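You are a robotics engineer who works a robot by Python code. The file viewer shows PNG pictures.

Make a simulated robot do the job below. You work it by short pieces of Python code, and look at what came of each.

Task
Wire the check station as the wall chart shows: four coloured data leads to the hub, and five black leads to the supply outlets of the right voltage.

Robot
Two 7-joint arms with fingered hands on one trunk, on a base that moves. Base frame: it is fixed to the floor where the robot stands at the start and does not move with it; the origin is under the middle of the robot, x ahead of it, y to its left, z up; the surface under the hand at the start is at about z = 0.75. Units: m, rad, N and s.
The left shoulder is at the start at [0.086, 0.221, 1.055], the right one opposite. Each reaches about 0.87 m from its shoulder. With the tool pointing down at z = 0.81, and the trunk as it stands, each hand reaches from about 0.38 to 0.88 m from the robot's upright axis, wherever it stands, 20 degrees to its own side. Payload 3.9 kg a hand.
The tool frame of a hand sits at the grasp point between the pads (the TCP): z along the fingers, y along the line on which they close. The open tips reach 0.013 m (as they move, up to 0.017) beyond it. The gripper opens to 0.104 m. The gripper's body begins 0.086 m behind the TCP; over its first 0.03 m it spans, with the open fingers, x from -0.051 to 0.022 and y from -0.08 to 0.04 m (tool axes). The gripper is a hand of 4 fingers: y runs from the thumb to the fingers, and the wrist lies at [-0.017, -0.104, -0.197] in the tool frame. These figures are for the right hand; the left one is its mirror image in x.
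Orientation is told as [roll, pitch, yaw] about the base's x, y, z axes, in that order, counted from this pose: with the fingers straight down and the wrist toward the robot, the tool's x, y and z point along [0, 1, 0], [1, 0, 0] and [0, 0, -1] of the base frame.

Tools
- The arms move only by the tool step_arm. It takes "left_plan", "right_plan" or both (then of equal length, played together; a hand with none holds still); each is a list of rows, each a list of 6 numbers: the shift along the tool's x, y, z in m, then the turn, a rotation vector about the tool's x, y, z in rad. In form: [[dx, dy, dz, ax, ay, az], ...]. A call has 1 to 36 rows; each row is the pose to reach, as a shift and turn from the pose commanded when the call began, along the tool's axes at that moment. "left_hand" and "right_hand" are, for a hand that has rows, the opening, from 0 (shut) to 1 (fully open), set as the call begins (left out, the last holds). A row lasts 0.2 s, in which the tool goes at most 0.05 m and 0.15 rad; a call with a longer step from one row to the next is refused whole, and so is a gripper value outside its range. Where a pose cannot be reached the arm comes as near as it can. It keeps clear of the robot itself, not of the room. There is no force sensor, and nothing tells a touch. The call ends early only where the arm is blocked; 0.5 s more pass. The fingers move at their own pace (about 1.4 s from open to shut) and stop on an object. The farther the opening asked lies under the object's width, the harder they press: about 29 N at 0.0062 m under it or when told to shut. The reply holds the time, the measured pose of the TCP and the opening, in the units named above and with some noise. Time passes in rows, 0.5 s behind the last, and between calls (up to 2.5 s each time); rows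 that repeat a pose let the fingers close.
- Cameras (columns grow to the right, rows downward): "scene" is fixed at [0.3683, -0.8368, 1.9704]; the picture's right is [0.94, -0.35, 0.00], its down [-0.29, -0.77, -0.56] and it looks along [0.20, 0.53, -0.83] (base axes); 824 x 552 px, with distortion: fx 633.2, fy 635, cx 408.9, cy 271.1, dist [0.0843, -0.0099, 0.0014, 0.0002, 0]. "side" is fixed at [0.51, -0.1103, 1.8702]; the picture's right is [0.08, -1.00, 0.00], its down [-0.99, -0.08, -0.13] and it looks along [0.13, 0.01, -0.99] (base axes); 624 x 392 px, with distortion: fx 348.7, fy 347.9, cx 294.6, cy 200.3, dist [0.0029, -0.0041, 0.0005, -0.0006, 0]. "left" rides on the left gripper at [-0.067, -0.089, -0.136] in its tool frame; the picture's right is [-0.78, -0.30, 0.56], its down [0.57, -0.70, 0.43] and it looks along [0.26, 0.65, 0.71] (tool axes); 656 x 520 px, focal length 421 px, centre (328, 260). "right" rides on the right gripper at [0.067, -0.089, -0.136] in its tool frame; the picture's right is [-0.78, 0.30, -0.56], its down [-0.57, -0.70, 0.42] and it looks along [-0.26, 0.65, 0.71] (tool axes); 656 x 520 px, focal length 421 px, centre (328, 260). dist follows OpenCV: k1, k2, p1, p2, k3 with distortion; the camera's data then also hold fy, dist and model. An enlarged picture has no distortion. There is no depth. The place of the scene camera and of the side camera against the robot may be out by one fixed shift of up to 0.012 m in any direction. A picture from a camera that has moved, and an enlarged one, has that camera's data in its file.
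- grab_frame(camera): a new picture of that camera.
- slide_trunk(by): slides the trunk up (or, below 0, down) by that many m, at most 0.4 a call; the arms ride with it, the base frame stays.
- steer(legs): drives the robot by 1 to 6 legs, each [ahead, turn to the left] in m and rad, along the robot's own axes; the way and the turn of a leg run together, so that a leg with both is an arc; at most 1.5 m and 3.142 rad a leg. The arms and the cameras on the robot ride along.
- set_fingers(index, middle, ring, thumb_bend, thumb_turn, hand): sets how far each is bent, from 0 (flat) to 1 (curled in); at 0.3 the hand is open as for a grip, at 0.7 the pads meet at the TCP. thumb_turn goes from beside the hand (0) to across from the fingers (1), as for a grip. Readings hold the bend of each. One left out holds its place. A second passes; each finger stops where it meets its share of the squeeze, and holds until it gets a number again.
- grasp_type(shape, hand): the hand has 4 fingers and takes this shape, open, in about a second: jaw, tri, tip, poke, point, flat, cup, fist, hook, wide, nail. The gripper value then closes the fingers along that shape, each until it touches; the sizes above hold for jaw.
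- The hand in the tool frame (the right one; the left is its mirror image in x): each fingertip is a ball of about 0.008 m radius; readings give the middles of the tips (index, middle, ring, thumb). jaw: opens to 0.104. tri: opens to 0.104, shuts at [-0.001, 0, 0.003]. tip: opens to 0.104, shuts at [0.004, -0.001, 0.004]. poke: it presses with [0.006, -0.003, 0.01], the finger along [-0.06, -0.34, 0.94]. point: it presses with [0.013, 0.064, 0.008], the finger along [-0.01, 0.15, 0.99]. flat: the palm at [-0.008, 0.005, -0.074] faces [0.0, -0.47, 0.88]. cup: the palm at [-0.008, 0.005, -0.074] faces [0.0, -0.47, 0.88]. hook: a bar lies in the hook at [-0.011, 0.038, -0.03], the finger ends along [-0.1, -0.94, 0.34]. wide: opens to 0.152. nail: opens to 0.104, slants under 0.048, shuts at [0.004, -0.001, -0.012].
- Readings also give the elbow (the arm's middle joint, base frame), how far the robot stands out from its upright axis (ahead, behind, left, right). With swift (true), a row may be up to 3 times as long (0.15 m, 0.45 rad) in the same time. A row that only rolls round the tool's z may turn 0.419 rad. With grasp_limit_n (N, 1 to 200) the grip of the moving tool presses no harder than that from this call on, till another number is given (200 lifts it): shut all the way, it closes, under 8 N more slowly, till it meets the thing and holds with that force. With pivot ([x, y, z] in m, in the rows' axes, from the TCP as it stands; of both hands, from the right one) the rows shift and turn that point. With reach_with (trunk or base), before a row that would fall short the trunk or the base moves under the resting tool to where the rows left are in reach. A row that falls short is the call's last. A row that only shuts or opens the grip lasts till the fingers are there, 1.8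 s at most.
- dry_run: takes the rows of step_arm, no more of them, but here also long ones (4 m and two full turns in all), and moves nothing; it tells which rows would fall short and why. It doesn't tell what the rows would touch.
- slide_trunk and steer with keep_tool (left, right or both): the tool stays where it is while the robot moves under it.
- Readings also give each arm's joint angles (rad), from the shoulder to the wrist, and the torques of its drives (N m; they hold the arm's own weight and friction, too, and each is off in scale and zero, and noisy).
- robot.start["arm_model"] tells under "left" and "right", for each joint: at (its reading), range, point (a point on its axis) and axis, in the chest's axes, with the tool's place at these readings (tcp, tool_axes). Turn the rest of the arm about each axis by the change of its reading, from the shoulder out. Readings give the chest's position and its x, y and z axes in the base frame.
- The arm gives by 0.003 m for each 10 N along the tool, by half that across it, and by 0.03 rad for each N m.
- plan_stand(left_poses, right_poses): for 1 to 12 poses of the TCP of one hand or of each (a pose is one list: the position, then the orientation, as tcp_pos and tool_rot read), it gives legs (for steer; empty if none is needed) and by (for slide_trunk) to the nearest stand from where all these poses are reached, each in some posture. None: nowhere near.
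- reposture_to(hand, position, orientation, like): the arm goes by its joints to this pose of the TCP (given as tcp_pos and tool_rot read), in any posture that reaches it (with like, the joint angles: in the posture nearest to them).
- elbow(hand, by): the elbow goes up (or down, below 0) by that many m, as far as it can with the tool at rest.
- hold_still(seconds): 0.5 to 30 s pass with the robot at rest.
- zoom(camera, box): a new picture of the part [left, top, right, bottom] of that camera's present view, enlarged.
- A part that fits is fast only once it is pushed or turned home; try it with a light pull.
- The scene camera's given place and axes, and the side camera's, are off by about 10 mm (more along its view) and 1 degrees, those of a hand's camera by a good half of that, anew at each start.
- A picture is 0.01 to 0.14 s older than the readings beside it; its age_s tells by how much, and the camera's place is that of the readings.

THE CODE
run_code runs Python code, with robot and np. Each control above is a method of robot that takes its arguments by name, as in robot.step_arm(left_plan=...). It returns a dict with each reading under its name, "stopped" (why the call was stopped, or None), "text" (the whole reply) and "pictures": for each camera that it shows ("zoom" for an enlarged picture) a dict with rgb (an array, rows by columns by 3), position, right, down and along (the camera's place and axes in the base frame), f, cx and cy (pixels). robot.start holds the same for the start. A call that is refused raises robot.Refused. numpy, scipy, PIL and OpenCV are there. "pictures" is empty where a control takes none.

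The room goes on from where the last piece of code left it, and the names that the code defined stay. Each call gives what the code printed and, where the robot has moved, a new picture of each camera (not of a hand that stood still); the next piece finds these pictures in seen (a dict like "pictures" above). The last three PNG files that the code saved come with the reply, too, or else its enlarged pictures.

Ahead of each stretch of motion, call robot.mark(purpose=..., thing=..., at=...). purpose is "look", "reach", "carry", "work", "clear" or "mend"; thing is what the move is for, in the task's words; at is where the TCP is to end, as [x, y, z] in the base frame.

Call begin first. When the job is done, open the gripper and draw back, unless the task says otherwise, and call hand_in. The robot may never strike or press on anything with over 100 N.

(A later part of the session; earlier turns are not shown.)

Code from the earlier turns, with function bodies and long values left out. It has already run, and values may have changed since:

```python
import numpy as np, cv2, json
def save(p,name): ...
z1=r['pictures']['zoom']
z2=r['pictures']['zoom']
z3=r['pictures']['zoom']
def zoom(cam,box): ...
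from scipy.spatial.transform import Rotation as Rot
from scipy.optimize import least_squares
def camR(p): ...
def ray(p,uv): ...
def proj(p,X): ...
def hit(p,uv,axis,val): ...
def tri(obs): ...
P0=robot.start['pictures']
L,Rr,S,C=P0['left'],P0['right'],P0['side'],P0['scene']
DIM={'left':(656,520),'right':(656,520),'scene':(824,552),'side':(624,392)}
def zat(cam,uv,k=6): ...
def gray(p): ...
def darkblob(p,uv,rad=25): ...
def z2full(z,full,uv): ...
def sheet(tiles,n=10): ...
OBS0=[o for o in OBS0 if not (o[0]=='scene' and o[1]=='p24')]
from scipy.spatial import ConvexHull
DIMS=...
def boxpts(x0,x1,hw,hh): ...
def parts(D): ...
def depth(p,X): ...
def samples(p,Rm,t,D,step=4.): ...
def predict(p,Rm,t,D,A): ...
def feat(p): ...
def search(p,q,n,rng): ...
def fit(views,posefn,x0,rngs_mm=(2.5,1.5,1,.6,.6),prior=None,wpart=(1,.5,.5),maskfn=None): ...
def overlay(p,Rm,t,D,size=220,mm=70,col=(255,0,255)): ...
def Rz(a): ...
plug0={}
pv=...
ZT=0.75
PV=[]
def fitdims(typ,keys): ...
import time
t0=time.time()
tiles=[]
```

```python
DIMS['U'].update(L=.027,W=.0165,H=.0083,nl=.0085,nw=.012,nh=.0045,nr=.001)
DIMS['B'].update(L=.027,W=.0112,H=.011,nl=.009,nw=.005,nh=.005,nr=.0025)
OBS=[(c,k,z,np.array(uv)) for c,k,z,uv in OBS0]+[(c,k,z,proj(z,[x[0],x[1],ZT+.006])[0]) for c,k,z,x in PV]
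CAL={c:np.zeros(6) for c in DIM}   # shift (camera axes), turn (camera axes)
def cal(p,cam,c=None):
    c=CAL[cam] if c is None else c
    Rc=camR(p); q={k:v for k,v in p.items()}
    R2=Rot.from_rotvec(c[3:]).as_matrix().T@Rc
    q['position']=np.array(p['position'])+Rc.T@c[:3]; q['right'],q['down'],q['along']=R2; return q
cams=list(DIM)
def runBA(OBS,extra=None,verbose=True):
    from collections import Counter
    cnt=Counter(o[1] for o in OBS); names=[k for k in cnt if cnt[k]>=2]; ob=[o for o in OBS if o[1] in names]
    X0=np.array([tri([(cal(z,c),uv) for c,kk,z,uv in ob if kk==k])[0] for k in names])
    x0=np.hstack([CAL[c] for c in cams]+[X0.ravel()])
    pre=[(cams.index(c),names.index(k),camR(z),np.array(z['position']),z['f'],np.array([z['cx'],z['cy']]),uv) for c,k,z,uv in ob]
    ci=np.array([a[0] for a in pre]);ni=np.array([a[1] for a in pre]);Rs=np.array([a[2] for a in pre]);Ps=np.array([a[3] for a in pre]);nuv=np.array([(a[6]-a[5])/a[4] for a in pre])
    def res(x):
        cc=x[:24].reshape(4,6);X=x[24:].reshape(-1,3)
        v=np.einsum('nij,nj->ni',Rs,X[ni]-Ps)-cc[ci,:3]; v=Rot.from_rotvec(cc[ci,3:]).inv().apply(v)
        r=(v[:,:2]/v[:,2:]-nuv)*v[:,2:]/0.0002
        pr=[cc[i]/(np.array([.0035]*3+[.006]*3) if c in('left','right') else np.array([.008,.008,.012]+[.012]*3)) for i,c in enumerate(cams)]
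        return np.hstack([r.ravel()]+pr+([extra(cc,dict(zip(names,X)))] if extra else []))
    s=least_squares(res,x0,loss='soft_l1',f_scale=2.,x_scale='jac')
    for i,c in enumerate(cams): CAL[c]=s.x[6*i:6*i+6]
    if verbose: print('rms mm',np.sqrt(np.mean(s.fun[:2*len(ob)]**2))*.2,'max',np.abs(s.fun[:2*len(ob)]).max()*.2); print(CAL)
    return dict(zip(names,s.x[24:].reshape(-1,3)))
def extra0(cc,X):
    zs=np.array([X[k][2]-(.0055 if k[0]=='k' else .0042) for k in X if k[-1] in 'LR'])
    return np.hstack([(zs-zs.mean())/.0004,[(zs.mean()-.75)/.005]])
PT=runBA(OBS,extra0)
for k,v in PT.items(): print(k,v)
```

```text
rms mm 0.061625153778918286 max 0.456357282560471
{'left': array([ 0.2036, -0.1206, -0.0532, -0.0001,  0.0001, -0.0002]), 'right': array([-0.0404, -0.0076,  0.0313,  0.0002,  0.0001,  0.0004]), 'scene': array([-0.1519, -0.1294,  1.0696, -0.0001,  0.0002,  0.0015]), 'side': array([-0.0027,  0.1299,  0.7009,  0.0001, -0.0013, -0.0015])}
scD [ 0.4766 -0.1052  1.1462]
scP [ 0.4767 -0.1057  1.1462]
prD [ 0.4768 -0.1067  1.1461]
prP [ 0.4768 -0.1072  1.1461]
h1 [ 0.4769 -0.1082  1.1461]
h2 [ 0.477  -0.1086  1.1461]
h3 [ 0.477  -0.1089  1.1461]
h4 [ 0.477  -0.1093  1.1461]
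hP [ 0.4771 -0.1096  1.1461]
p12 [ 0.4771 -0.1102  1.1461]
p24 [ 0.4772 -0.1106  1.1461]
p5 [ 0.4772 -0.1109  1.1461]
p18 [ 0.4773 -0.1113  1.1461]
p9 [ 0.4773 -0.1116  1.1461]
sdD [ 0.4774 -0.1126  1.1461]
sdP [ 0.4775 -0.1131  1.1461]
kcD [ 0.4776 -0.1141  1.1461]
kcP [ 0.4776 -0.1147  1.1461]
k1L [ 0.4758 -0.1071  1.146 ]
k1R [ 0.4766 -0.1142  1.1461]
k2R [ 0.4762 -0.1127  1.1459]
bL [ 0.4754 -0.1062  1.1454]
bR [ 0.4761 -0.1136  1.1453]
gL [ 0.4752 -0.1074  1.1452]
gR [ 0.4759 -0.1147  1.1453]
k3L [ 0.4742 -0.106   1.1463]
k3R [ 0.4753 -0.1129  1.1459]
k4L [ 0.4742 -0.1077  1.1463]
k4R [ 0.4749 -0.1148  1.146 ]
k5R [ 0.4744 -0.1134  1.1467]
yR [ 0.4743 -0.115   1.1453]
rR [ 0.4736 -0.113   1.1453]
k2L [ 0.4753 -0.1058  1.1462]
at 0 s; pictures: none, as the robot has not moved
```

```python
CAL={c:np.zeros(6) for c in DIM}
def runBA(OBS,extra=None,verbose=True):
    from collections import Counter
    cnt=Counter(o[1] for o in OBS); names=[k for k in cnt if cnt[k]>=2]; ob=[o for o in OBS if o[1] in names]
    X0=np.array([tri([(cal(z,c),uv) for c,kk,z,uv in ob if kk==k])[0] for k in names])
    x0=np.hstack([CAL[c] for c in cams]+[X0.ravel()])
    pre=[(cams.index(c),names.index(k),camR(z),np.array(z['position']),z['f'],np.array([z['cx'],z['cy']]),uv) for c,k,z,uv in ob]
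    ci=np.array([a[0] for a in pre]);ni=np.array([a[1] for a in pre]);Rs=np.array([a[2] for a in pre]);Ps=np.array([a[3] for a in pre]);nuv=np.array([(a[6]-a[5])/a[4] for a in pre])
    d0=np.einsum('nij,nj->ni',Rs,X0[ni]-Ps)[:,2:]
    def res(x):
        cc=x[:24].reshape(4,6);X=x[24:].reshape(-1,3)
        v=np.einsum('nij,nj->ni',Rs,X[ni]-Ps)-cc[ci,:3]; v=Rot.from_rotvec(cc[ci,3:]).inv().apply(v)
        r=((v[:,:2]/v[:,2:]-nuv)*d0/0.0002).ravel(); r=r/(1+(r/3)**2)**.25
        pr=[cc[i]/(np.array([.0035]*3+[.006]*3) if c in('left','right') else np.array([.008,.008,.012]+[.012]*3)) for i,c in enumerate(cams)]
        return np.hstack([r]+pr+([extra(cc,dict(zip(names,X)))] if extra else []))
    s=least_squares(res,x0,x_scale='jac')
    for i,c in enumerate(cams): CAL[c]=s.x[6*i:6*i+6]
    if verbose: print('rms mm',np.sqrt(np.mean(s.fun[:2*len(ob)]**2))*.2,'max',np.abs(s.fun[:2*len(ob)]).max()*.2); print(CAL)
    return dict(zip(names,s.x[24:].reshape(-1,3)))
PT=runBA(OBS,extra0)
for k,v in PT.items(): print(k,v)
```

```text
rms mm 0.608811735957389 max 7.409104475590313
{'left': array([-0.0033, -0.0045,  0.001 ,  0.0016, -0.0029, -0.0101]), 'right': array([-0.0049,  0.0039, -0.0005,  0.0053,  0.0012,  0.0067]), 'scene': array([ 0.001 ,  0.0096, -0.0047,  0.0234,  0.0111, -0.0034]), 'side': array([ 0.0016, -0.0005,  0.0019,  0.0059,  0.002 ,  0.0001])}
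scD [0.7699 0.3473 0.7939]
scP [0.7745 0.2997 0.7941]
prD [0.783  0.2136 0.7943]
prP [0.7879 0.1662 0.7942]
h1 [0.7968 0.0782 0.7939]
h2 [0.8    0.0474 0.794 ]
h3 [0.8031 0.0168 0.794 ]
h4 [ 0.8062 -0.0138  0.7939]
hP [ 0.8093 -0.0444  0.794 ]
p12 [ 0.8149 -0.0998  0.7938]
p24 [ 0.8178 -0.1303  0.7939]
p5 [ 0.8211 -0.1611  0.7937]
p18 [ 0.8243 -0.1917  0.7937]
p9 [ 0.8273 -0.2224  0.7937]
sdD [ 0.8363 -0.3104  0.7936]
sdP [ 0.841  -0.3579  0.7935]
kcD [ 0.8494 -0.4442  0.7945]
kcP [ 0.8544 -0.4916  0.7936]
k1L [0.7092 0.1857 0.7591]
k1R [ 0.7738 -0.4512  0.7591]
k2R [ 0.7396 -0.3217  0.7591]
bL [0.6504 0.24   0.7583]
bR [ 0.7147 -0.397   0.7579]
gL [0.6354 0.1437 0.758 ]
gR [ 0.6996 -0.4932  0.7579]
k3L [0.5639 0.2939 0.7592]
k3R [ 0.6592 -0.339   0.7588]
k4L [0.5627 0.1309 0.7592]
k4R [ 0.6151 -0.5073  0.7588]
k5R [ 0.5803 -0.3617  0.7594]
yR [ 0.5613 -0.5206  0.7587]
rR [ 0.5056 -0.3491  0.7579]
k2L [0.6627 0.3138 0.759 ]
at 0 s; pictures: none, as the robot has not moved
```

```python
def resid(o):
    c,k,z,uv=o
    if k not in PT: return 0
    zz=cal(z,c); return np.linalg.norm(proj(zz,PT[k])[0]-uv)*depth(zz,PT[k])[0]/z['f']*1000
print([(o[0],o[1],round(resid(o),2)) for o in OBS if resid(o)>.4])
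OBS=[o for o in OBS if resid(o)<1.0]
PT=runBA(OBS,extra0)
socks=[k for k in PT if k[-1] not in 'LR']
A=np.array([PT[k] for k in socks]); sl=np.polyfit(A[:,1],A[:,0],1); TH=-np.arctan(sl[0]); print(np.degrees(TH),sl,np.polyfit(A[:,1],A[:,2],1))
RT=Rz(TH)
def toT(X): return np.array(X)@RT
def toB(X): return np.array(X)@RT.T
for k,v in PT.items(): print(k,toT(v))
```

```text
[('side', 'h1', np.float64(0.59)), ('side', 'k5R', np.float64(0.72)), ('side', 'yR', np.float64(0.5)), ('right', 'k5R', np.float64(113.25))]
rms mm 0.08177189835884463 max 0.48856699050583086
{'left': array([-0.0025, -0.0037,  0.001 ,  0.0009, -0.0024, -0.0096]), 'right': array([-0.004 ,  0.0024, -0.0008, -0.0003, -0.0016,  0.0049]), 'scene': array([ 0.0017,  0.0094, -0.0046,  0.0226,  0.0098, -0.0021]), 'side': array([0.0018, 0.0016, 0.0026, 0.0065, 0.002 , 0.0004])}
5.7401349162850535 [-0.1005  0.8036] [0.0003 0.7928]
scD [0.7997 0.2685 0.7927]
scP [0.7996 0.2207 0.7929]
prD [0.7993 0.1342 0.7931]
prP [0.7994 0.0865 0.793 ]
h1 [ 0.7995 -0.0019  0.7927]
h2 [ 0.7995 -0.0329  0.7928]
h3 [ 0.7996 -0.0637  0.7928]
h4 [ 0.7996 -0.0945  0.7927]
hP [ 0.7995 -0.1252  0.7928]
p12 [ 0.7996 -0.1809  0.7926]
p24 [ 0.7994 -0.2116  0.7927]
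p5 [ 0.7996 -0.2426  0.7926]
p18 [ 0.7997 -0.2734  0.7925]
p9 [ 0.7996 -0.3042  0.7926]
sdD [ 0.7997 -0.3927  0.7925]
sdP [ 0.7996 -0.4404  0.7924]
kcD [ 0.7993 -0.5272  0.7934]
kcP [ 0.7995 -0.5748  0.7926]
k1L [0.723  0.1138 0.7581]
k1R [ 0.7233 -0.5265  0.7582]
k2R [ 0.7023 -0.3942  0.7583]
bL [0.6699 0.1737 0.7573]
bR [ 0.67   -0.4666  0.7569]
gL [0.6454 0.0794 0.757 ]
gR [ 0.6453 -0.5608  0.757 ]
k3L [0.5893 0.236  0.7582]
k3R [ 0.6205 -0.4034  0.7581]
k4L [0.5718 0.0739 0.7582]
k4R [ 0.5598 -0.5663  0.7579]
k5R [ 0.54   -0.4176  0.7579]
yR [ 0.5049 -0.5741  0.7577]
rR [ 0.4668 -0.3978  0.757 ]
k2L [0.6896 0.2459 0.7581]
at 0 s; pictures: none, as the robot has not moved
```

```python
Sc,Cc,Lc,Rc_=cal(S,'side'),cal(C,'scene'),cal(L,'left'),cal(Rr,'right')
ZT=0.7526
for n,uv in dict(FR=(398,541),BR=(641,413),FL=(241,191)).items(): print(n,toT(hit(Cc,uv,2,ZT)))
def hitU(p,uv,u):
    o,d=ray(p,uv); o,d=toT(o),toT(d); return o+d*(u-o[0])/d[0]
for n,(z,uv) in dict(sc1=(z1,(56,194)),sc2=(z1,(176,194)),pr1=(z1,(216,201)),pr2=(z1,(364,198)),hb1=(z1,(410,207)),hb2=(z1,(598,203)),ps1=(z2,(51,202)),ps2=(z2,(242,198)),sd1=(z2,(286,184)),sd2=(z2,(436,180)),kc1=(z2,(459,185)),kc2=(z2,(576,182))).items():
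    print(n,hitU(cal(z,'side'),uv,0.7995))
print('base front',hit(Sc,(262,305),2,0.3),hit(Sc,(215,330),2,0.3),hit(Sc,(310,335),2,0.3))
AM=robot.start['arm_model']
def fk(hand,q,full=False):
    m=AM[hand];Rm=np.eye(3);t=np.zeros(3);pts=[];axs=[]
    for i in range(7):
        a=np.array(m['axis'][i]);a=a/np.linalg.norm(a);p=np.array(m['point'][i])
        pts.append(Rm@p+t);axs.append(Rm@a)
        Ri=cv2.Rodrigues(a*(q[i]-m['at'][i]))[0]; t=Rm@(p-Ri@p)+t; Rm=Rm@Ri
    X=Rm@np.array(m['tcp'])+t; T=Rm@np.array(m['tool_axes']).T
    return (X,T,np.array(pts),np.array(axs)) if full else (X,T)
R0=np.array([[0,1,0],[1,0,0],[0,0,-1.]]).T
def rpy2R(r): return Rot.from_euler('xyz',r).as_matrix()@R0
def R2rpy(T): return Rot.from_matrix(T@R0.T).as_euler('xyz')
def ik(hand,X,T,q0,it=80):
    q=np.array(q0,float);rg=np.array(AM[hand]['range']);lo,hi=rg[:,0]+.05,rg[:,1]-.05;mid=(lo+hi)/2
    for k in range(it):
        x,t,p,a=fk(hand,q,True); e=np.hstack([X-x,.3*Rot.from_matrix(T@t.T).as_rotvec()])
        J=np.vstack([np.cross(a,x-p).T,.3*a.T]); Jp=J.T@np.linalg.inv(J@J.T+1e-4*np.eye(6))
        g=-((q-mid)/((hi-lo)/2))**5*(.3 if k<it-15 else 0)
        dq=Jp@e+(np.eye(7)-Jp@J)@g; dq*=min(1,.3/np.abs(dq).max()); q=np.clip(q+dq,lo,hi)
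    x,t=fk(hand,q); return q,np.linalg.norm(np.hstack([X-x,.3*Rot.from_matrix(T@t.T).as_rotvec()])),np.min(np.minimum(q-rg[:,0],rg[:,1]-q))
# tool orientation for a plug with nose yaw psi (base), hand leaning back by al
def toolR(hand,psi,al):
    n=np.array([np.cos(psi),np.sin(psi),0]);dn=np.array([0,0,-1.])
    z=dn*np.cos(al)+n*np.sin(al); f=n*np.cos(al)-dn*np.sin(al)
    x=-f if hand=='right' else f
    return np.stack([x,np.cross(z,x),z],1)
print(R2rpy(toolR('right',-np.pi/2,0)),R2rpy(toolR('left',np.pi/2,0)))
pairs=dict(k9=('scP','p9'),k24=('prP','p24'),k5=('hP','p5'),k12=('p12','sdP'),k18=('p18','kcP'),g=('scD','h3'),y=('prD','h1'),r=('h2','sdD'),b=('h4','kcD'))
al=np.radians(40)
def test(ub,vb,zc):
    ch=np.array([ub,vb,zc]);out=[]
    for hi,h in enumerate(('left','right')):
        s=1 if h=='left' else -1
        for nm,X,psi in [('pk',np.array(a),s*np.pi/2) for a in ([[.723,.114,.76],[.69,.246,.76],[.50,.07,.76],[.467,.242,.76]] if s>0 else [[.723,-.526,.76],[.70,-.394,.76],[.505,-.574,.76],[.467,-.398,.76]])]+[(p[hi],toT(PT[p[hi]])-[.02,0,0],0) for p in pairs.values()]:
            q,e,mg=ik(h,X-ch,toolR(h,psi,al),AM['left']['at'],50); out.append((nm,round(e*1000),round(mg,2)))
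    return out
for st in [(0,0,1.047),(.12,-.153,1.047),(.12,-.153,1.2),(.2,-.153,1.2)]:
    print(st,[(a,b,float(c)) for a,b,c in test(*st)])
```

```text
FR [ 0.3957 -0.626   0.7526]
BR [ 0.9413 -0.6227  0.7526]
FL [0.3992 0.3114 0.7526]
sc1 [0.7995 0.2908 0.9048]
sc2 [0.7995 0.1963 0.8981]
pr1 [0.7995 0.1709 0.8767]
pr2 [0.7995 0.0479 0.8764]
hb1 [0.7995 0.0146 0.8477]
hb2 [ 0.7995 -0.1462  0.8479]
ps1 [ 0.7995 -0.1601  0.8503]
ps2 [ 0.7995 -0.3236  0.8503]
sd1 [ 0.7995 -0.3545  0.8875]
sd2 [ 0.7995 -0.4779  0.8899]
kc1 [ 0.7995 -0.5018  0.8747]
kc2 [ 0.7995 -0.5993  0.8762]
base front [0.2571 0.0073 0.3   ] [0.1375 0.1995 0.3   ] [ 0.1483 -0.21    0.3   ]
[0. 0. 0.] [ 0.  0. -0.]
(0, 0, 1.047) [('pk', 0, 0.52), ('pk', 0, 0.53), ('pk', 0, 0.33), ('pk', 0, 0.12), ('scP', 0, 1.02), ('prP', 0, 0.99), ('hP', 0, 0.53), ('p12', 26, 0.21), ('p18', 113, 0.21), ('scD', 0, 0.95), ('prD', 0, 1.04), ('h2', 0, 0.79), ('h4', 0, 0.64), ('pk', 0, 1.05), ('pk', 0, 0.76), ('pk', 0, 0.6), ('pk', 0, 0.22), ('p9', 0, 0.89), ('p24', 0, 1.04), ('p5', 0, 0.99), ('sdP', 33, 0.51), ('kcP', 105, 0.38), ('h3', 0, 0.96), ('h1', 0, 0.86), ('sdD', 7, 0.43), ('kcD', 80, 0.43)]
(0.12, -0.153, 1.047) [('pk', 0, 0.41), ('pk', 0, 0.54), ('pk', 0, 0.2), ('pk', 47, 0.05), ('scP', 0, 0.85), ('prP', 0, 0.74), ('hP', 0, 0.72), ('p12', 0, 0.79), ('p18', 0, 0.85), ('scD', 0, 0.76), ('prD', 0, 0.81), ('h2', 0, 0.67), ('h4', 0, 0.69), ('pk', 0, 0.6), ('pk', 0, 0.33), ('pk', 0, 0.06), ('pk', 0, 0.09), ('p9', 0, 0.67), ('p24', 0, 0.69), ('p5', 0, 0.68), ('sdP', 0, 0.81), ('kcP', 0, 0.76), ('h3', 0, 0.91), ('h1', 0, 0.77), ('sdD', 0, 0.74), ('kcD', 0, 0.84)]
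(0.12, -0.153, 1.2) [('pk', 0, 0.65), ('pk', 0, 0.86), ('pk', 0, 0.5), ('pk', 0, 0.37), ('scP', 0, 0.95), ('prP', 0, 1.01), ('hP', 0, 1.01), ('p12', 0, 0.93), ('p18', 0, 0.69), ('scD', 0, 0.81), ('prD', 0, 1.09), ('h2', 0, 0.94), ('h4', 0, 0.98), ('pk', 0, 0.84), ('pk', 0, 0.57), ('pk', 0, 0.45), ('pk', 0, 0.44), ('p9', 0, 0.93), ('p24', 0, 0.98), ('p5', 0, 0.95), ('sdP', 0, 1.09), ('kcP', 0, 0.81), ('h3', 0, 0.77), ('h1', 0, 0.6), ('sdD', 0, 1.01), ('kcD', 0, 0.95)]
(0.2, -0.153, 1.2) [('pk', 0, 0.54), ('pk', 0, 0.68), ('pk', 0, 0.41), ('pk', 0, 0.27), ('scP', 0, 0.94), ('prP', 0, 0.67), ('hP', 0, 0.72), ('p12', 0, 0.81), ('p18', 0, 0.79), ('scD', 0, 0.9), ('prD', 0, 0.75), ('h2', 0, 0.64), ('h4', 0, 0.69), ('pk', 0, 0.76), ('pk', 0, 0.48), ('pk', 0, 0.33), ('pk', 0, 0.34), ('p9', 0, 0.63), ('p24', 0, 0.69), ('p5', 0, 0.66), ('sdP', 0, 0.75), ('kcP', 0, 0.9), ('h3', 0, 0.87), ('h1', 0, 0.71), ('sdD', 0, 0.67), ('kcD', 0, 0.94)]
at 0 s; pictures: none, as the robot has not moved
```

```python
LOG=[]
def rec(r):
    global ST
    ST=r; LOG.append({k:v for k,v in r.items() if k not in('pictures','text')}); 
    if r.get('stopped'): print('STOPPED',r['stopped'])
    return r
rec(robot.start)
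robot.mark(purpose='reach',thing='first black lead',at=toB([.723,-.526,.76]).tolist())
r=rec(robot.grasp_type(shape='tip',hand='right')); print(r['text'])
r=rec(robot.grasp_type(shape='tip',hand='left')); print(r['left_bend'],r['left_fingertips'])
```

```text
clock: 0.9
left_tcp_pos: [0.5723, 0.2014, 1.0382]
left_tool_rot: [0.0, 0.002, 0.002]
left_width: 0.1038
left_shape: jaw
left_bend: [0.3, 0.3, 0.3, 0.3, 0.98]
left_fingertips: [[-0.0122, 0.059, 0.0026], [0.011, 0.0596, 0.0037], [0.0351, 0.0607, 0.0001], [-0.0001, -0.0595, 0.0014]]
left_joint angles: [0.932, 0.815, -0.26, 2.047, 0.88, -1.969, 0.798]
left_joint torques: [17.44, 5.61, 6.19, 0.86, -0.86, 0.63, 0.04]
left_elbow: [0.3106, 0.389, 0.9728]
right_tcp_pos: [0.5478, -0.2042, 1.0569]
right_tool_rot: [0.0, 0.0, -0.003]
right_width: 0.0982
right_shape: tip
right_bend: [0.32, 0.9, 0.93, 0.3, 0.98]
right_fingertips: [[0.0117, 0.0579, 0.0028], [-0.0111, -0.0037, -0.0412], [-0.0298, -0.0069, -0.051], [0.0004, -0.0597, 0.0006]]
right_joint angles: [1.433, 1.513, -0.918, 2.176, 1.445, -1.436, 1.047]
right_joint torques: [11.22, 3.37, 8.04, -3.12, -1.34, 0.2, -0.09]
right_elbow: [0.2166, -0.4668, 1.1428]
trunk travel left (down, up): [-0.5, 0.44]
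robot x, y, heading: [0.0008, -0.0005, -0.006]
stands out: [0.65, 0.235, 0.467, 0.536]
chest position: [-0.0006, 0.0003, 1.0472]
chest axes: [[1.0, 0.0, -0.0001], [0.0, 1.0, 0.0], [0.0001, 0.0, 1.0]]
[0.32, 0.9, 0.92, 0.3, 0.98] [[-0.0124, 0.058, 0.0026], [0.0104, -0.0032, -0.0414], [0.0296, -0.0083, -0.0474], [-0.0001, -0.0595, 0.0014]]
at 2 s; pictures: scene, right, left, side
```

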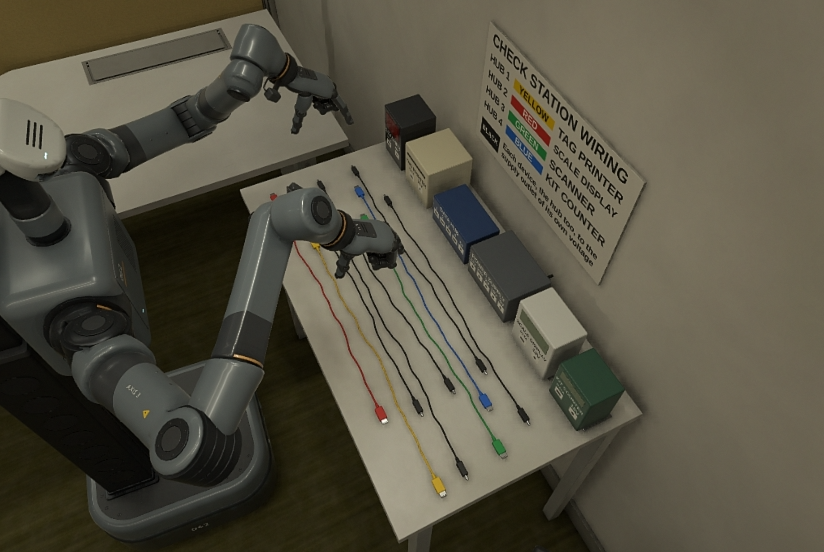

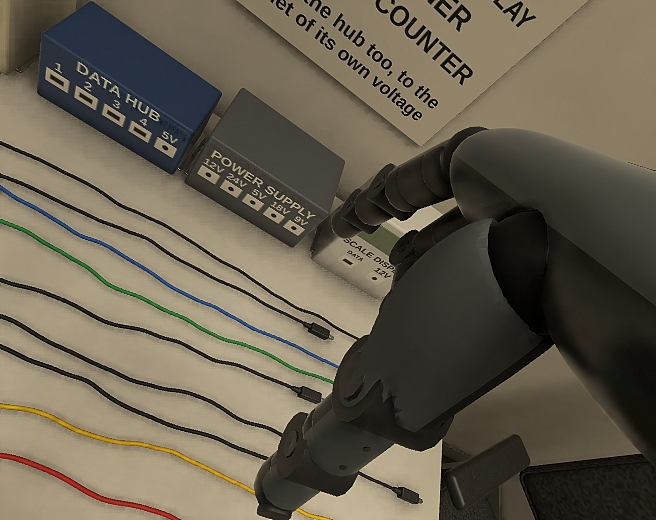

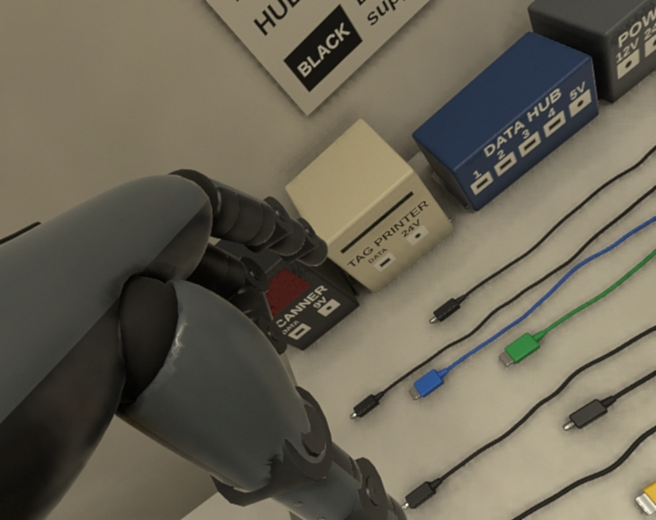

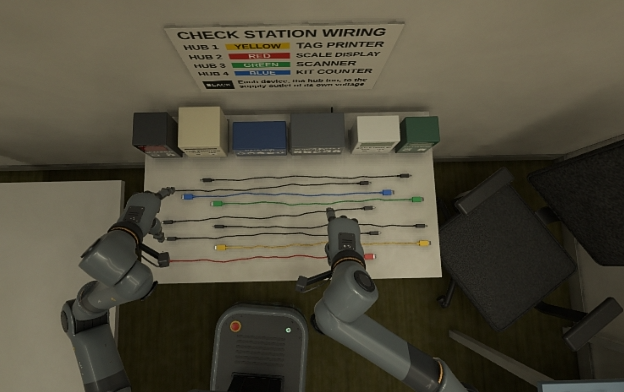

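```python
tg=toB([.12,-.153,0]); x,y,h=ST['robot x, y, heading']
a=np.arctan2(tg[1]-y,tg[0]-x); d=np.hypot(tg[1]-y,tg[0]-x)
legs=[[0,float(a-h)],[float(d),0],[0,float(TH-a)]]; print(legs)
robot.mark(purpose='reach',thing='first black lead',at=toB([.723,-.526,.76]).tolist())
r=rec(robot.steer(legs=legs))
r=rec(robot.slide_trunk(by=0.13,keep_tool='both')); print(r['text'])
```

```text
[[0, -0.8007007992753795], [0.19353071545569067, 0], [0, 0.9068850530732427]]
clock: 10.6
left_tcp_pos: [0.6891, 0.0966, 1.0368]
left_tool_rot: [-0.001, 0.003, 0.073]
left_width: 0.0981
left_shape: tip
left_bend: [0.32, 0.93, 0.95, 0.3, 0.98]
left_fingertips: [[-0.0124, 0.058, 0.0026], [0.0112, -0.0037, -0.0463], [0.0301, -0.0073, -0.0544], [-0.0001, -0.0595, 0.0014]]
left_joint angles: [0.606, 0.817, -0.358, 2.15, 0.679, -1.723, 0.808]
left_joint torques: [16.43, 5.01, 6.82, 2.11, -0.86, 0.49, 0.1]
left_elbow: [0.352, 0.279, 1.0342]
right_tcp_pos: [0.6932, -0.3084, 1.0548]
right_tool_rot: [0.001, 0.002, 0.07]
right_width: 0.0982
right_shape: tip
right_bend: [0.32, 0.93, 0.95, 0.3, 0.98]
right_fingertips: [[0.0117, 0.0579, 0.0028], [-0.0106, -0.0044, -0.0455], [-0.0295, -0.0067, -0.0539], [0.0004, -0.0597, 0.0006]]
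right_joint angles: [1.189, 1.538, -1.068, 2.32, 1.127, -1.208, 1.196]
right_joint torques: [11.6, 5.1, 8.99, -1.08, -1.26, 0.06, -0.1]
right_elbow: [0.3726, -0.6088, 1.2361]
trunk travel left (down, up): [-0.63, 0.31]
robot x, y, heading: [0.1318, -0.1472, 0.07]
stands out: [0.64, 0.237, 0.485, 0.552]
chest position: [0.1326, -0.1451, 1.1776]
chest axes: [[0.9973, 0.073, -0.0001], [-0.073, 0.9973, 0.0], [0.0001, 0.0, 1.0]]
at 11 s; pictures: scene, right, left, side
```

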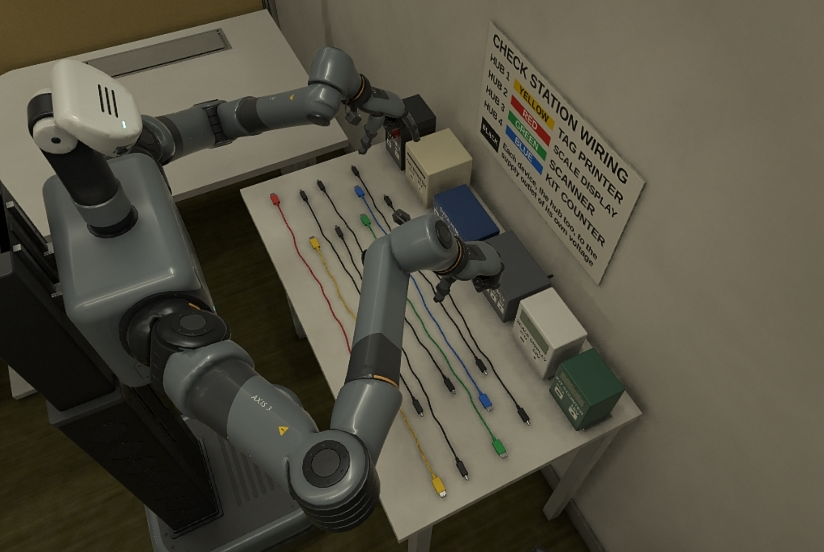

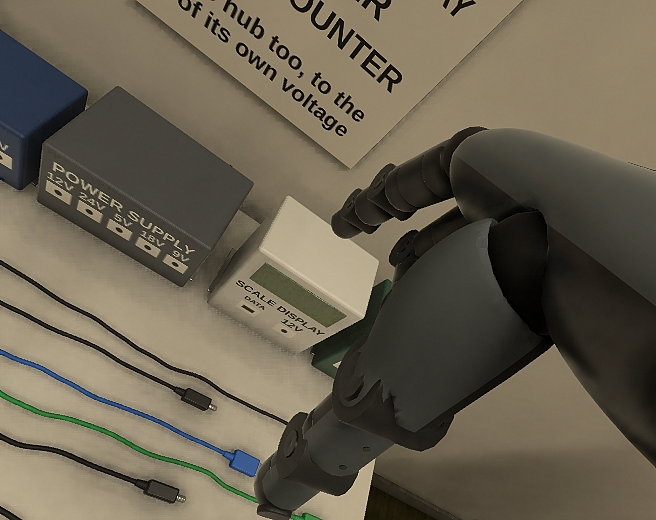

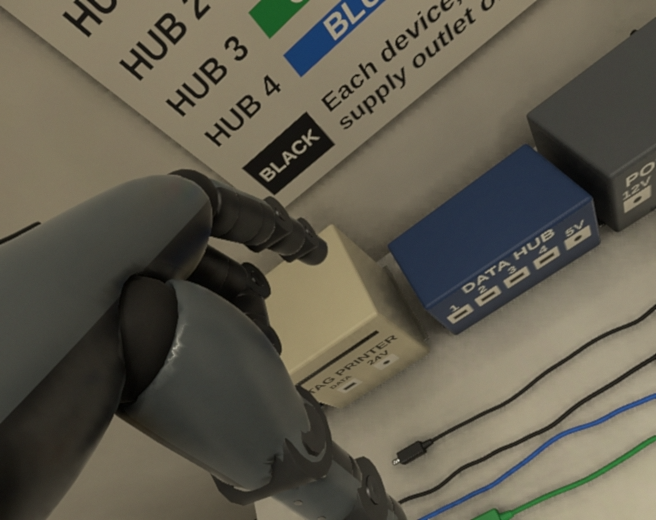

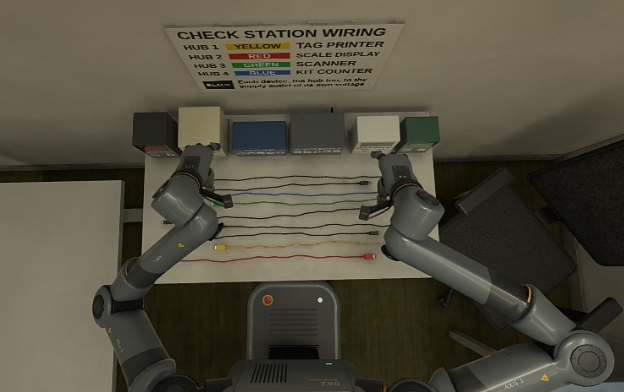

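```python
def frame(cam): return robot.grab_frame(camera=cam)['pictures'][cam]
def zX(cam,X,full=None,k=6):
    full=full or frame(cam); uv=proj(cal(full,cam),X)[0]; return zat(cam,uv,k)
def inview(cam,full,X,m=12):
    p=cal(full,cam); uv=proj(p,X)[0]; W,H=DIM[cam]; return depth(p,X)[0]>.05 and m<uv[0]<W-m and m<uv[1]<H-m
def lab(t,s): cv2.putText(t,s,(2,12),0,0.45,(255,255,0)); return t
def obs_sockets(cam,names=None,tol=2.5,tiles=None):
    full=frame(cam); out=[]
    for k in names or socks:
        if not inview(cam,full,PT[k]): continue
        z=zX(cam,PT[k],full); zc=cal(z,cam); q=proj(zc,PT[k])[0]; sc=z['f']/depth(zc,PT[k])[0]/1000; rad=int(11*sc)
        b=darkblob(z,q,rad)
        if b and b[0]/sc<tol and 4<b[2]/sc**2<95:
            out.append((cam,k,z,np.array(b[1])))
            if tiles is not None:
                im=z['rgb'].copy(); cv2.drawMarker(im,(int(round(b[1][0])),int(round(b[1][1]))),(255,0,0),cv2.MARKER_CROSS,10,1)
                tiles.append(lab(cv2.resize(cv2.getRectSubPix(im,(2*rad,2*rad),tuple(map(float,q))),(160,160)),cam[:2]+k+' %.2f'%(b[0]/sc)))
    return out
def typ(k): return 'B' if k[0]=='k' else 'U'
YAW={}
for cam,k,z,x in PV:
    if not(cam=='right' and k=='k5R'): YAW.setdefault(k,[]).append(x[2])
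YAW={k:float(np.median(v)) for k,v in YAW.items()}
def obs_plugs(cam,names,tiles=None,rn=(2.5,1.5,1,.7)):
    full=frame(cam); out=[]
    for k in names:
        if not inview(cam,full,PT[k],20): continue
        z=zX(cam,PT[k],full); zc=cal(z,cam); D=DIMS[typ(k)]; zz=PT[k][2]
        pf=lambda x,vi:(Rz(x[2]),np.array([x[0],x[1],zz]),D)
        x,e=fit([zc],pf,[PT[k][0],PT[k][1],YAW[k]],rngs_mm=rn,wpart=(1,.15,.5))
        out.append((cam,k,z,proj(zc,[x[0],x[1],zz])[0])); 
        if tiles is not None: tiles.append(lab(overlay(zc,*pf(x,0),size=160,mm=55),cam[:2]+k+' %.1f %.1f'%tuple((x[:2]-PT[k][:2])*1000)))
        LASTFIT[cam,k]=x
    return out
LASTFIT={}
Cc=cal(C,'scene')
PT['rL']=hit(Cc,(275,200),2,ZT+.0042); PT['k5L']=hit(Cc,(304,196),2,ZT+.0055); PT['yL']=hit(Cc,(315,243),2,ZT+.0042)
YAW['rL']=TH+np.pi/2
tiles=[]
n1=obs_sockets('left',tiles=tiles)+obs_sockets('right',tiles=tiles)
n2=obs_plugs('left',['k1L'],tiles)+obs_plugs('right',['k2R','k3R'],tiles)+obs_plugs('scene',['rL','k5L','yL','k3L','k4L','gL'],tiles,rn=(4,3,2,1.5,1))
save(sheet(tiles,8),'t.png')
```

```text
at 11 s; pictures: t.png
```

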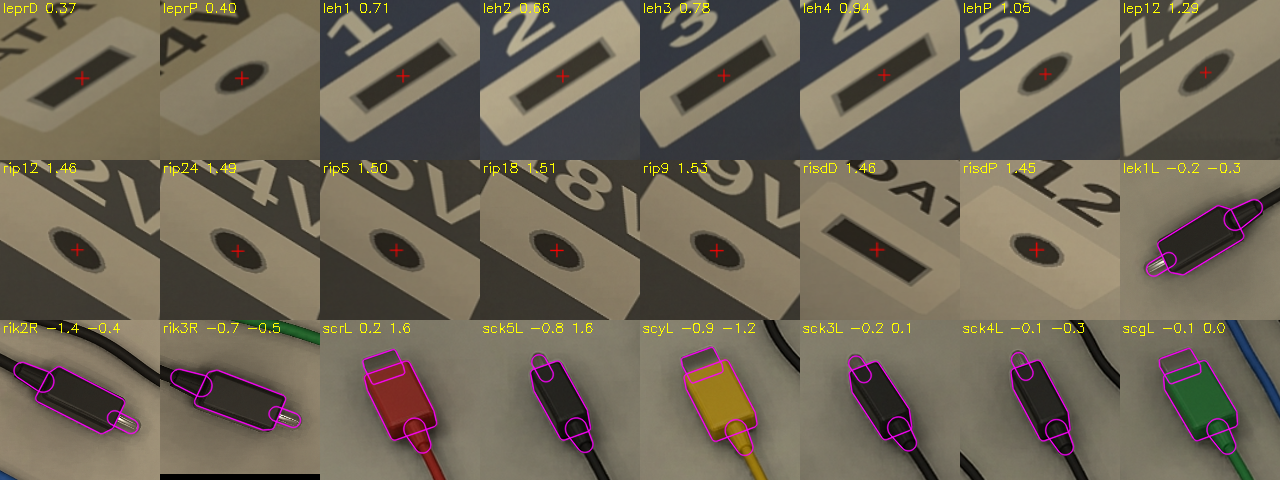

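```python
OBS+=n1+n2
for k in ('rL','k5L','yL'): x=LASTFIT['scene',k]; PT[k]=np.array([x[0],x[1],PT[k][2]]); YAW[k]=x[2]
PT.update(runBA(OBS,extra0))
print([(o[0],o[1],round(resid(o),2)) for o in OBS if resid(o)>.35])
def refit_line():
    global TH,RT
    A=np.array([PT[k] for k in socks]); sl=np.polyfit(A[:,1],A[:,0],1); TH=-np.arctan(sl[0]); RT=Rz(TH); print('TH',np.degrees(TH),'u',toT(A)[:,0].mean(),toT(A)[:,0].std(),'z',A[:,2].mean(),A[:,2].std())
refit_line()
for k,v in PT.items(): print(k,toT(v),round(np.degrees(YAW[k]-TH),1) if k in YAW else '')
def mount(r,p,h):
    T=rpy2R(r[h+'_tool_rot']); return T.T@(p['position']-r[h+'_tcp_pos']), camR(p)@T
for h in('left','right'):
    print(h,*mount(robot.start,P0[h],h)); print(h,*mount(ST,seen[h],h))
    m=AM[h]; T=np.array(m['tool_axes']).T; print('model',T.T@(P0[h]['position']-np.array(m['tcp'])-[0,0,1.0472]),camR(P0[h])@T)
```

```text
rms mm 0.10326189624967677 max 0.5205162873064556
{'left': array([-0.0002, -0.0009,  0.0008,  0.0102, -0.0055, -0.0086]), 'right': array([-0.0012, -0.0016,  0.    , -0.0101, -0.0053,  0.0057]), 'scene': array([-0.0013,  0.0118, -0.0043,  0.0236,  0.0123,  0.0005]), 'side': array([0.0042, 0.0005, 0.0029, 0.0054, 0.0009, 0.004 ])}
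[('right', 'h1', np.float64(0.38)), ('side', 'h1', np.float64(0.63)), ('side', 'yR', np.float64(0.5)), ('scene', 'yR', np.float64(0.37)), ('scene', 'rL', np.float64(1.66))]
TH 5.528474507084416 u 0.8000573254362576 0.00011852277058477583 z 0.7925890809188744 0.00037308833741787553
scD [0.8003 0.2699 0.7927] 
scP [0.8001 0.2221 0.7928] 
prD [0.7999 0.1355 0.793 ] 
prP [0.8    0.0878 0.7929] 
h1 [ 0.8    -0.0008  0.7928] 
h2 [ 0.8001 -0.0317  0.7928] 
h3 [ 0.8001 -0.0626  0.7928] 
h4 [ 0.8    -0.0933  0.7928] 
hP [ 0.8    -0.1241  0.7929] 
p12 [ 0.7999 -0.1797  0.7929] 
p24 [ 0.8    -0.2103  0.7926] 
p5 [ 0.8001 -0.2412  0.7924] 
p18 [ 0.8002 -0.272   0.7922] 
p9 [ 0.8001 -0.3028  0.7922] 
sdD [ 0.8002 -0.3913  0.7919] 
sdP [ 0.8002 -0.439   0.7918] 
kcD [ 0.7998 -0.5257  0.793 ] 
kcP [ 0.8001 -0.5733  0.7921] 
k1L [0.7236 0.1152 0.7578] 90.4
k1R [ 0.7239 -0.5251  0.7578] -89.5
k2R [ 0.7028 -0.3928  0.7581] -88.3
bL [0.6704 0.1751 0.757 ] 90.2
bR [ 0.6706 -0.4652  0.7566] -89.4
gL [0.6458 0.0808 0.7566] 89.9
gR [ 0.6459 -0.5593  0.7566] -89.5
k3L [0.5897 0.2373 0.758 ] 92.8
k3R [ 0.6212 -0.4022  0.7581] -86.9
k4L [0.5722 0.0753 0.7576] 89.0
k4R [ 0.5604 -0.5649  0.7575] -90.7
k5R [ 0.5407 -0.4162  0.7576] -89.2
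yR [ 0.5056 -0.5727  0.7574] -89.6
rR [ 0.4675 -0.3966  0.7567] -89.5
k2L [0.6901 0.2472 0.7579] 91.2
rL [0.4657 0.2444 0.7568] 90.3
k5L [0.5368 0.224  0.7579] 91.1
yL [0.506  0.0679 0.7566] 90.3
left [-0.0677 -0.0892 -0.1364] [[-0.7753 -0.2966  0.5576]
 [ 0.5736 -0.7001  0.4252]
 [ 0.2643  0.6495  0.7129]]
left [-0.0654 -0.0895 -0.1383] [[-0.776  -0.2947  0.5577]
 [ 0.5719 -0.7017  0.425 ]
 [ 0.2661  0.6487  0.713 ]]
model [-0.0672 -0.0885 -0.1366] [[-0.7754 -0.2965  0.5575]
 [ 0.5731 -0.7012  0.4241]
 [ 0.2652  0.6484  0.7137]]
right [ 0.0659 -0.0886 -0.1352] [[-0.7757  0.2963 -0.5572]
 [-0.5731 -0.7004  0.4254]
 [-0.2641  0.6494  0.7131]]
right [ 0.0676 -0.0892 -0.135 ] [[-0.7754  0.2957 -0.5579]
 [-0.5734 -0.6997  0.4261]
 [-0.2643  0.6504  0.7122]]
model [ 0.0673 -0.0877 -0.136 ] [[-0.7759  0.2954 -0.5574]
 [-0.5722 -0.7015  0.4247]
 [-0.2655  0.6485  0.7134]]
at 11 s; pictures: none, as the robot has not moved
```

```python
from scipy.interpolate import CubicSpline, PchipInterpolator
from scipy.spatial.transform import Slerp
HS=('left','right')
def orth(M): u,s,vt=np.linalg.svd(M); return u@vt
MR={'right':orth(np.array([[-0.7757,0.2959,-0.5574],[-0.5729,-0.7006,0.4253],[-0.2645,0.6493,0.713]]))}
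MR['left']=np.diag([-1,1,1.])@MR['right']@np.diag([-1,1,1.])
MP={'right':np.array([.067,-.0888,-.1362]),'left':np.array([-.067,-.0888,-.1362])}
def handpose(h,p=None):
    p=p or frame(h); T=camR(p).T@MR[h]; return np.array(p['position'])-T@MP[h],T
def mkrows(starts,wps,vmax=.04,wmax=.13,nmin=2,ease=True):
    # starts {h:(X,T)}, wps {h:[(X,T),...]} same count for both hands
    hs=list(wps); n=len(wps[hs[0]]); P={h:[starts[h]]+list(wps[h]) for h in hs}
    seg=np.array([max(max(np.linalg.norm(P[h][i+1][0]-P[h][i][0])/vmax,Rot.from_matrix(P[h][i+1][1]@P[h][i][1].T).magnitude()/wmax) for h in hs) for i in range(n)])+1e-3
    s=np.hstack([0,np.cumsum(np.maximum(seg,min(1.,seg.max()*.5)))])
    N=max(nmin,int(np.ceil(s[-1]*1.05)))
    while True:
        t=np.arange(1,N+1)/N
        if ease and N>3:
            w=np.minimum(1,np.minimum(np.arange(N)+1,N-np.arange(N))/2.5); t=np.cumsum(w)/w.sum()
        out={};ok=True
        for h in hs:
            X0,T0=starts[h]
            Xs=PchipInterpolator(s,np.array([p[0] for p in P[h]]))(t*s[-1])
            rv=PchipInterpolator(s,np.array([Rot.from_matrix(T0.T@p[1]).as_rotvec() for p in P[h]]))(t*s[-1])
            rows=np.hstack([(Xs-X0)@T0,rv]); out[h]=rows
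            a=np.vstack([np.zeros(6),rows]); Rr_=Rot.from_rotvec(a[:,3:])
            if np.linalg.norm(np.diff(a[:,:3],axis=0),axis=1).max()>min(.049,vmax*1.2) or (Rr_[:-1].inv()*Rr_[1:]).magnitude().max()>.147: ok=False
        if ok: return out
        N+=1
def go(wps,grip=None,dry=False,hold=0,starts=None,limit=None,**kw):
    starts=starts or {h:handpose(h) for h in wps}
    rows=mkrows(starts,wps,**kw); args={}
    for h in rows:
        rr=rows[h].tolist(); args[h+'_plan']=rr+[rr[-1]]*hold
    if dry: r=robot.dry_run(**args); print(len(rr),'rows;',r['text']); return r
    for h,g in (grip or {}).items(): args[h+'_hand']=float(g)
    if limit: args['grasp_limit_n']=limit
    r=rec(robot.step_arm(**args))
    for h in rows:
        X,T=handpose(h); Xg,Tg=wps[h][-1]
        print(h,len(rr),'rows; err mm',np.round(toT(X-Xg)*1000,2),'deg',np.round(np.degrees(toT(Rot.from_matrix(T@Tg.T).as_rotvec())),2),'w',r[h+'_width'],'tips',r[h+'_fingertips'][0],r[h+'_fingertips'][3])
    return r
AL=np.radians(45)
PIN={'right':np.array([.004,-.001,.006]),'left':np.array([-.004,-.001,.006])}
def grasp_pose(h,k,back=.0035,up=0.,hz=.0092,al=None):
    T=toolR(h,YAW[k],AL if al is None else al); n=np.array([np.cos(YAW[k]),np.sin(YAW[k]),0])
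    c=PT[k]-n*back; c[2]=ZT+hz+up
    return c-T@PIN[h],T
ZT=.7524
wp={'left':[grasp_pose('left','k1L',up=.03)],'right':[grasp_pose('right','k1R',up=.03)]}
go(wp,dry=True);
```

```text
8 rows; every row is in reach
left fingertips at the last pose, as now bent (base frame): [[0.769, 0.179, 0.787], [0.71, 0.154, 0.838], [0.706, 0.161, 0.857], [0.651, 0.173, 0.797]]
right fingertips at the last pose, as now bent (base frame): [[0.829, -0.436, 0.79], [0.765, -0.424, 0.841], [0.763, -0.432, 0.86], [0.713, -0.455, 0.8]]
at 11 s; pictures: scene, side
```

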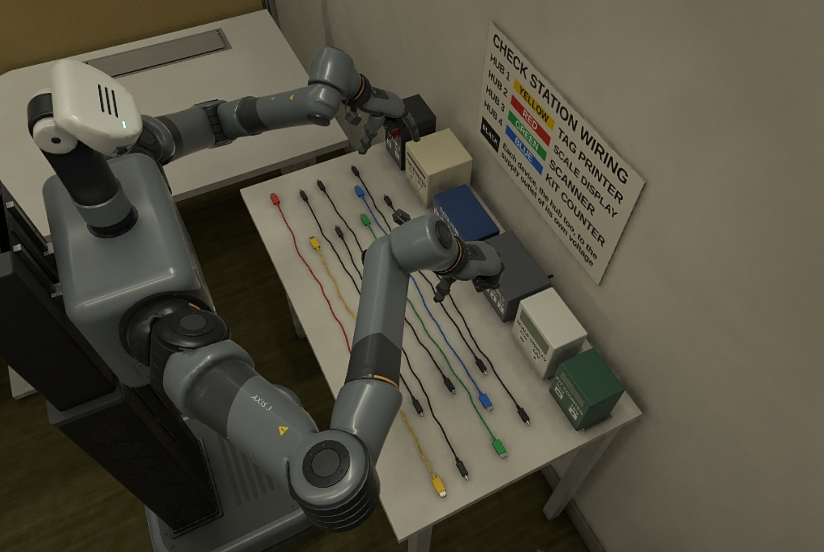

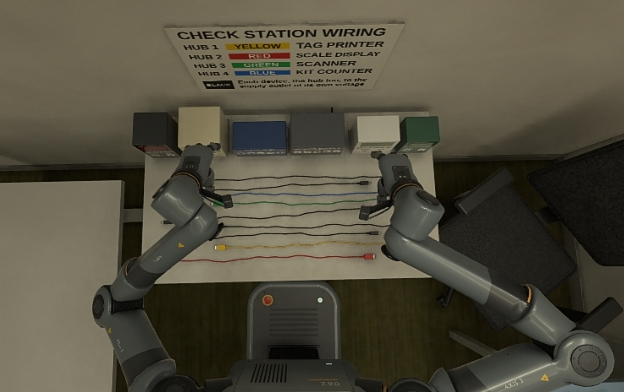

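```python
robot.mark(purpose='reach',thing='black lead for the scanner (9V)',at=wp['right'][-1][0].tolist())
r=go(wp,grip={'left':.23,'right':.23},vmax=.035); print(r['text'])
```

```text
left 10 rows; err mm [-0.03 -0.44  3.25] deg [ 0.24 -0.09 -0.15] w 0.0235 tips [-0.0077, 0.0191, 0.0042] [-0.0003, -0.0203, 0.0039]
right 10 rows; err mm [-0.26 -1.24  2.55] deg [ 0.05  0.34 -0.09] w 0.0202 tips [0.0075, 0.0177, 0.0053] [0.0005, -0.0199, 0.0026]
clock: 13.0
left_tcp_pos: [0.7123, 0.1785, 0.7989]
left_tool_rot: [0.79, -0.002, 0.1]
left_width: 0.0235
left_shape: tip
left_bend: [0.62, 0.93, 0.95, 0.61, 1.0]
left_fingertips: [[-0.0077, 0.0191, 0.0042], [0.0112, -0.0037, -0.0463], [0.0301, -0.0073, -0.0544], [-0.0003, -0.0203, 0.0039]]
left_joint angles: [0.602, 0.744, -1.072, 1.609, -0.052, -1.536, 0.82]
left_joint torques: [15.86, 4.74, 7.04, 3.36, -1.14, -0.09, 0.09]
left_elbow: [0.3505, 0.2532, 1.0031]
right_tcp_pos: [0.7723, -0.449, 0.8016]
right_tool_rot: [-0.784, 0.006, 0.104]
right_width: 0.0202
right_shape: tip
right_bend: [0.61, 0.93, 0.95, 0.62, 1.0]
right_fingertips: [[0.0075, 0.0177, 0.0053], [-0.0111, -0.0034, -0.0467], [-0.0295, -0.0067, -0.0539], [0.0005, -0.0199, 0.0026]]
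right_joint angles: [0.958, 1.07, -1.573, 1.681, 0.23, -1.286, 1.089]
right_joint torques: [13.53, 6.37, 7.7, 0.98, -1.26, -0.61, 0.02]
right_elbow: [0.4348, -0.5562, 1.1115]
left joints allow a turn about the tool's z of: [2.443, -1.745]
right joints allow a turn about the tool's z of: [1.92, -2.269]
trunk travel left (down, up): [-0.63, 0.31]
robot x, y, heading: [0.1318, -0.1472, 0.07]
stands out: [0.66, 0.237, 0.457, 0.507]
chest position: [0.1329, -0.145, 1.1772]
chest axes: [[0.9973, 0.073, -0.0004], [-0.073, 0.9973, 0.0], [0.0004, 0.0001, 1.0]]
at 13 s; pictures: scene, right, left, side
```

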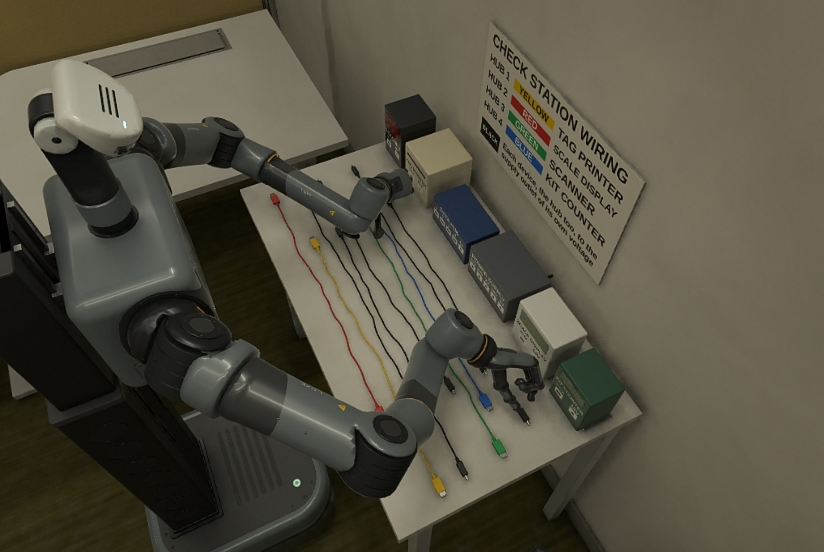

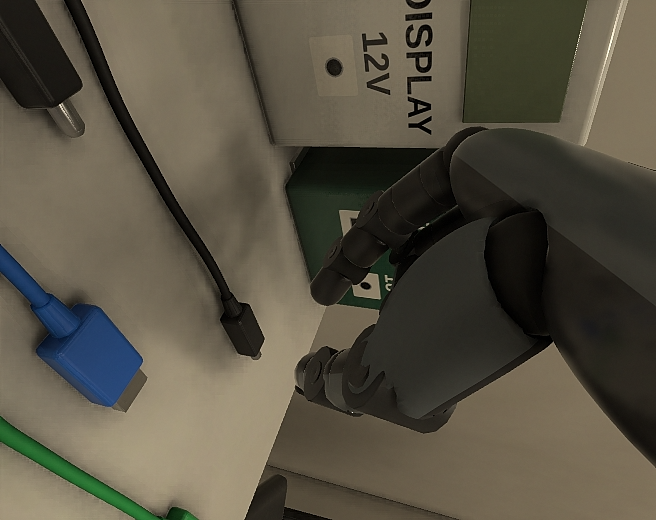

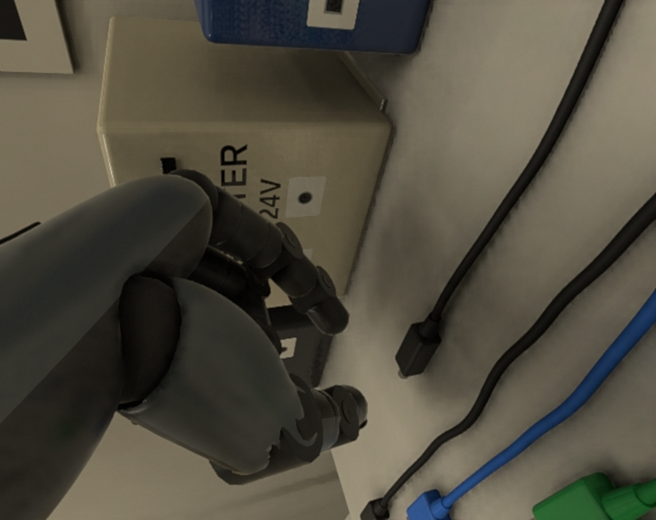

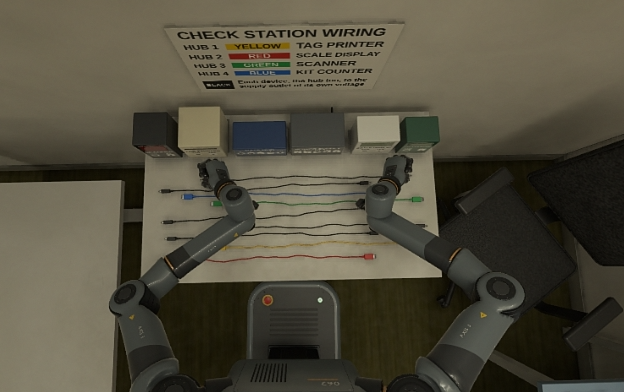

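```python
tiles=[]
n1=obs_sockets('left',['prP'],tiles=tiles,tol=5)+obs_sockets('right',['sdP','kcP'],tiles=tiles,tol=5)
n2=obs_plugs('left',['k1L'],tiles,rn=(4,3,2,1,.7))+obs_plugs('right',['k1R'],tiles,rn=(4,3,2,1,.7))
save(sheet(tiles,5),'t.png')
zl=zat('left',(355,355),4); zr=zat('right',(300,335),4)
def tipsW(h,r=None):
    r=r or ST; X,T=handpose(h); return np.array(r[h+'_fingertips'])@T.T+X
ims=[]
for h,z in (('left',zl),('right',zr)):
    zc=cal(z,h); im=z['rgb'].copy()
    for X in tipsW(h)[[0,3]]:
        q=proj(zc,X)[0]; cv2.circle(im,(int(q[0]),int(q[1])),int(z['f']*.008/depth(zc,X)[0]),(255,0,255),1)
    ims.append(im)
save(np.hstack(ims),'t2.png')
save(zoom('scene',[420,300,600,440]),'t3.png')
```

```text
at 13 s; pictures: t.png, t2.png, t3.png
```

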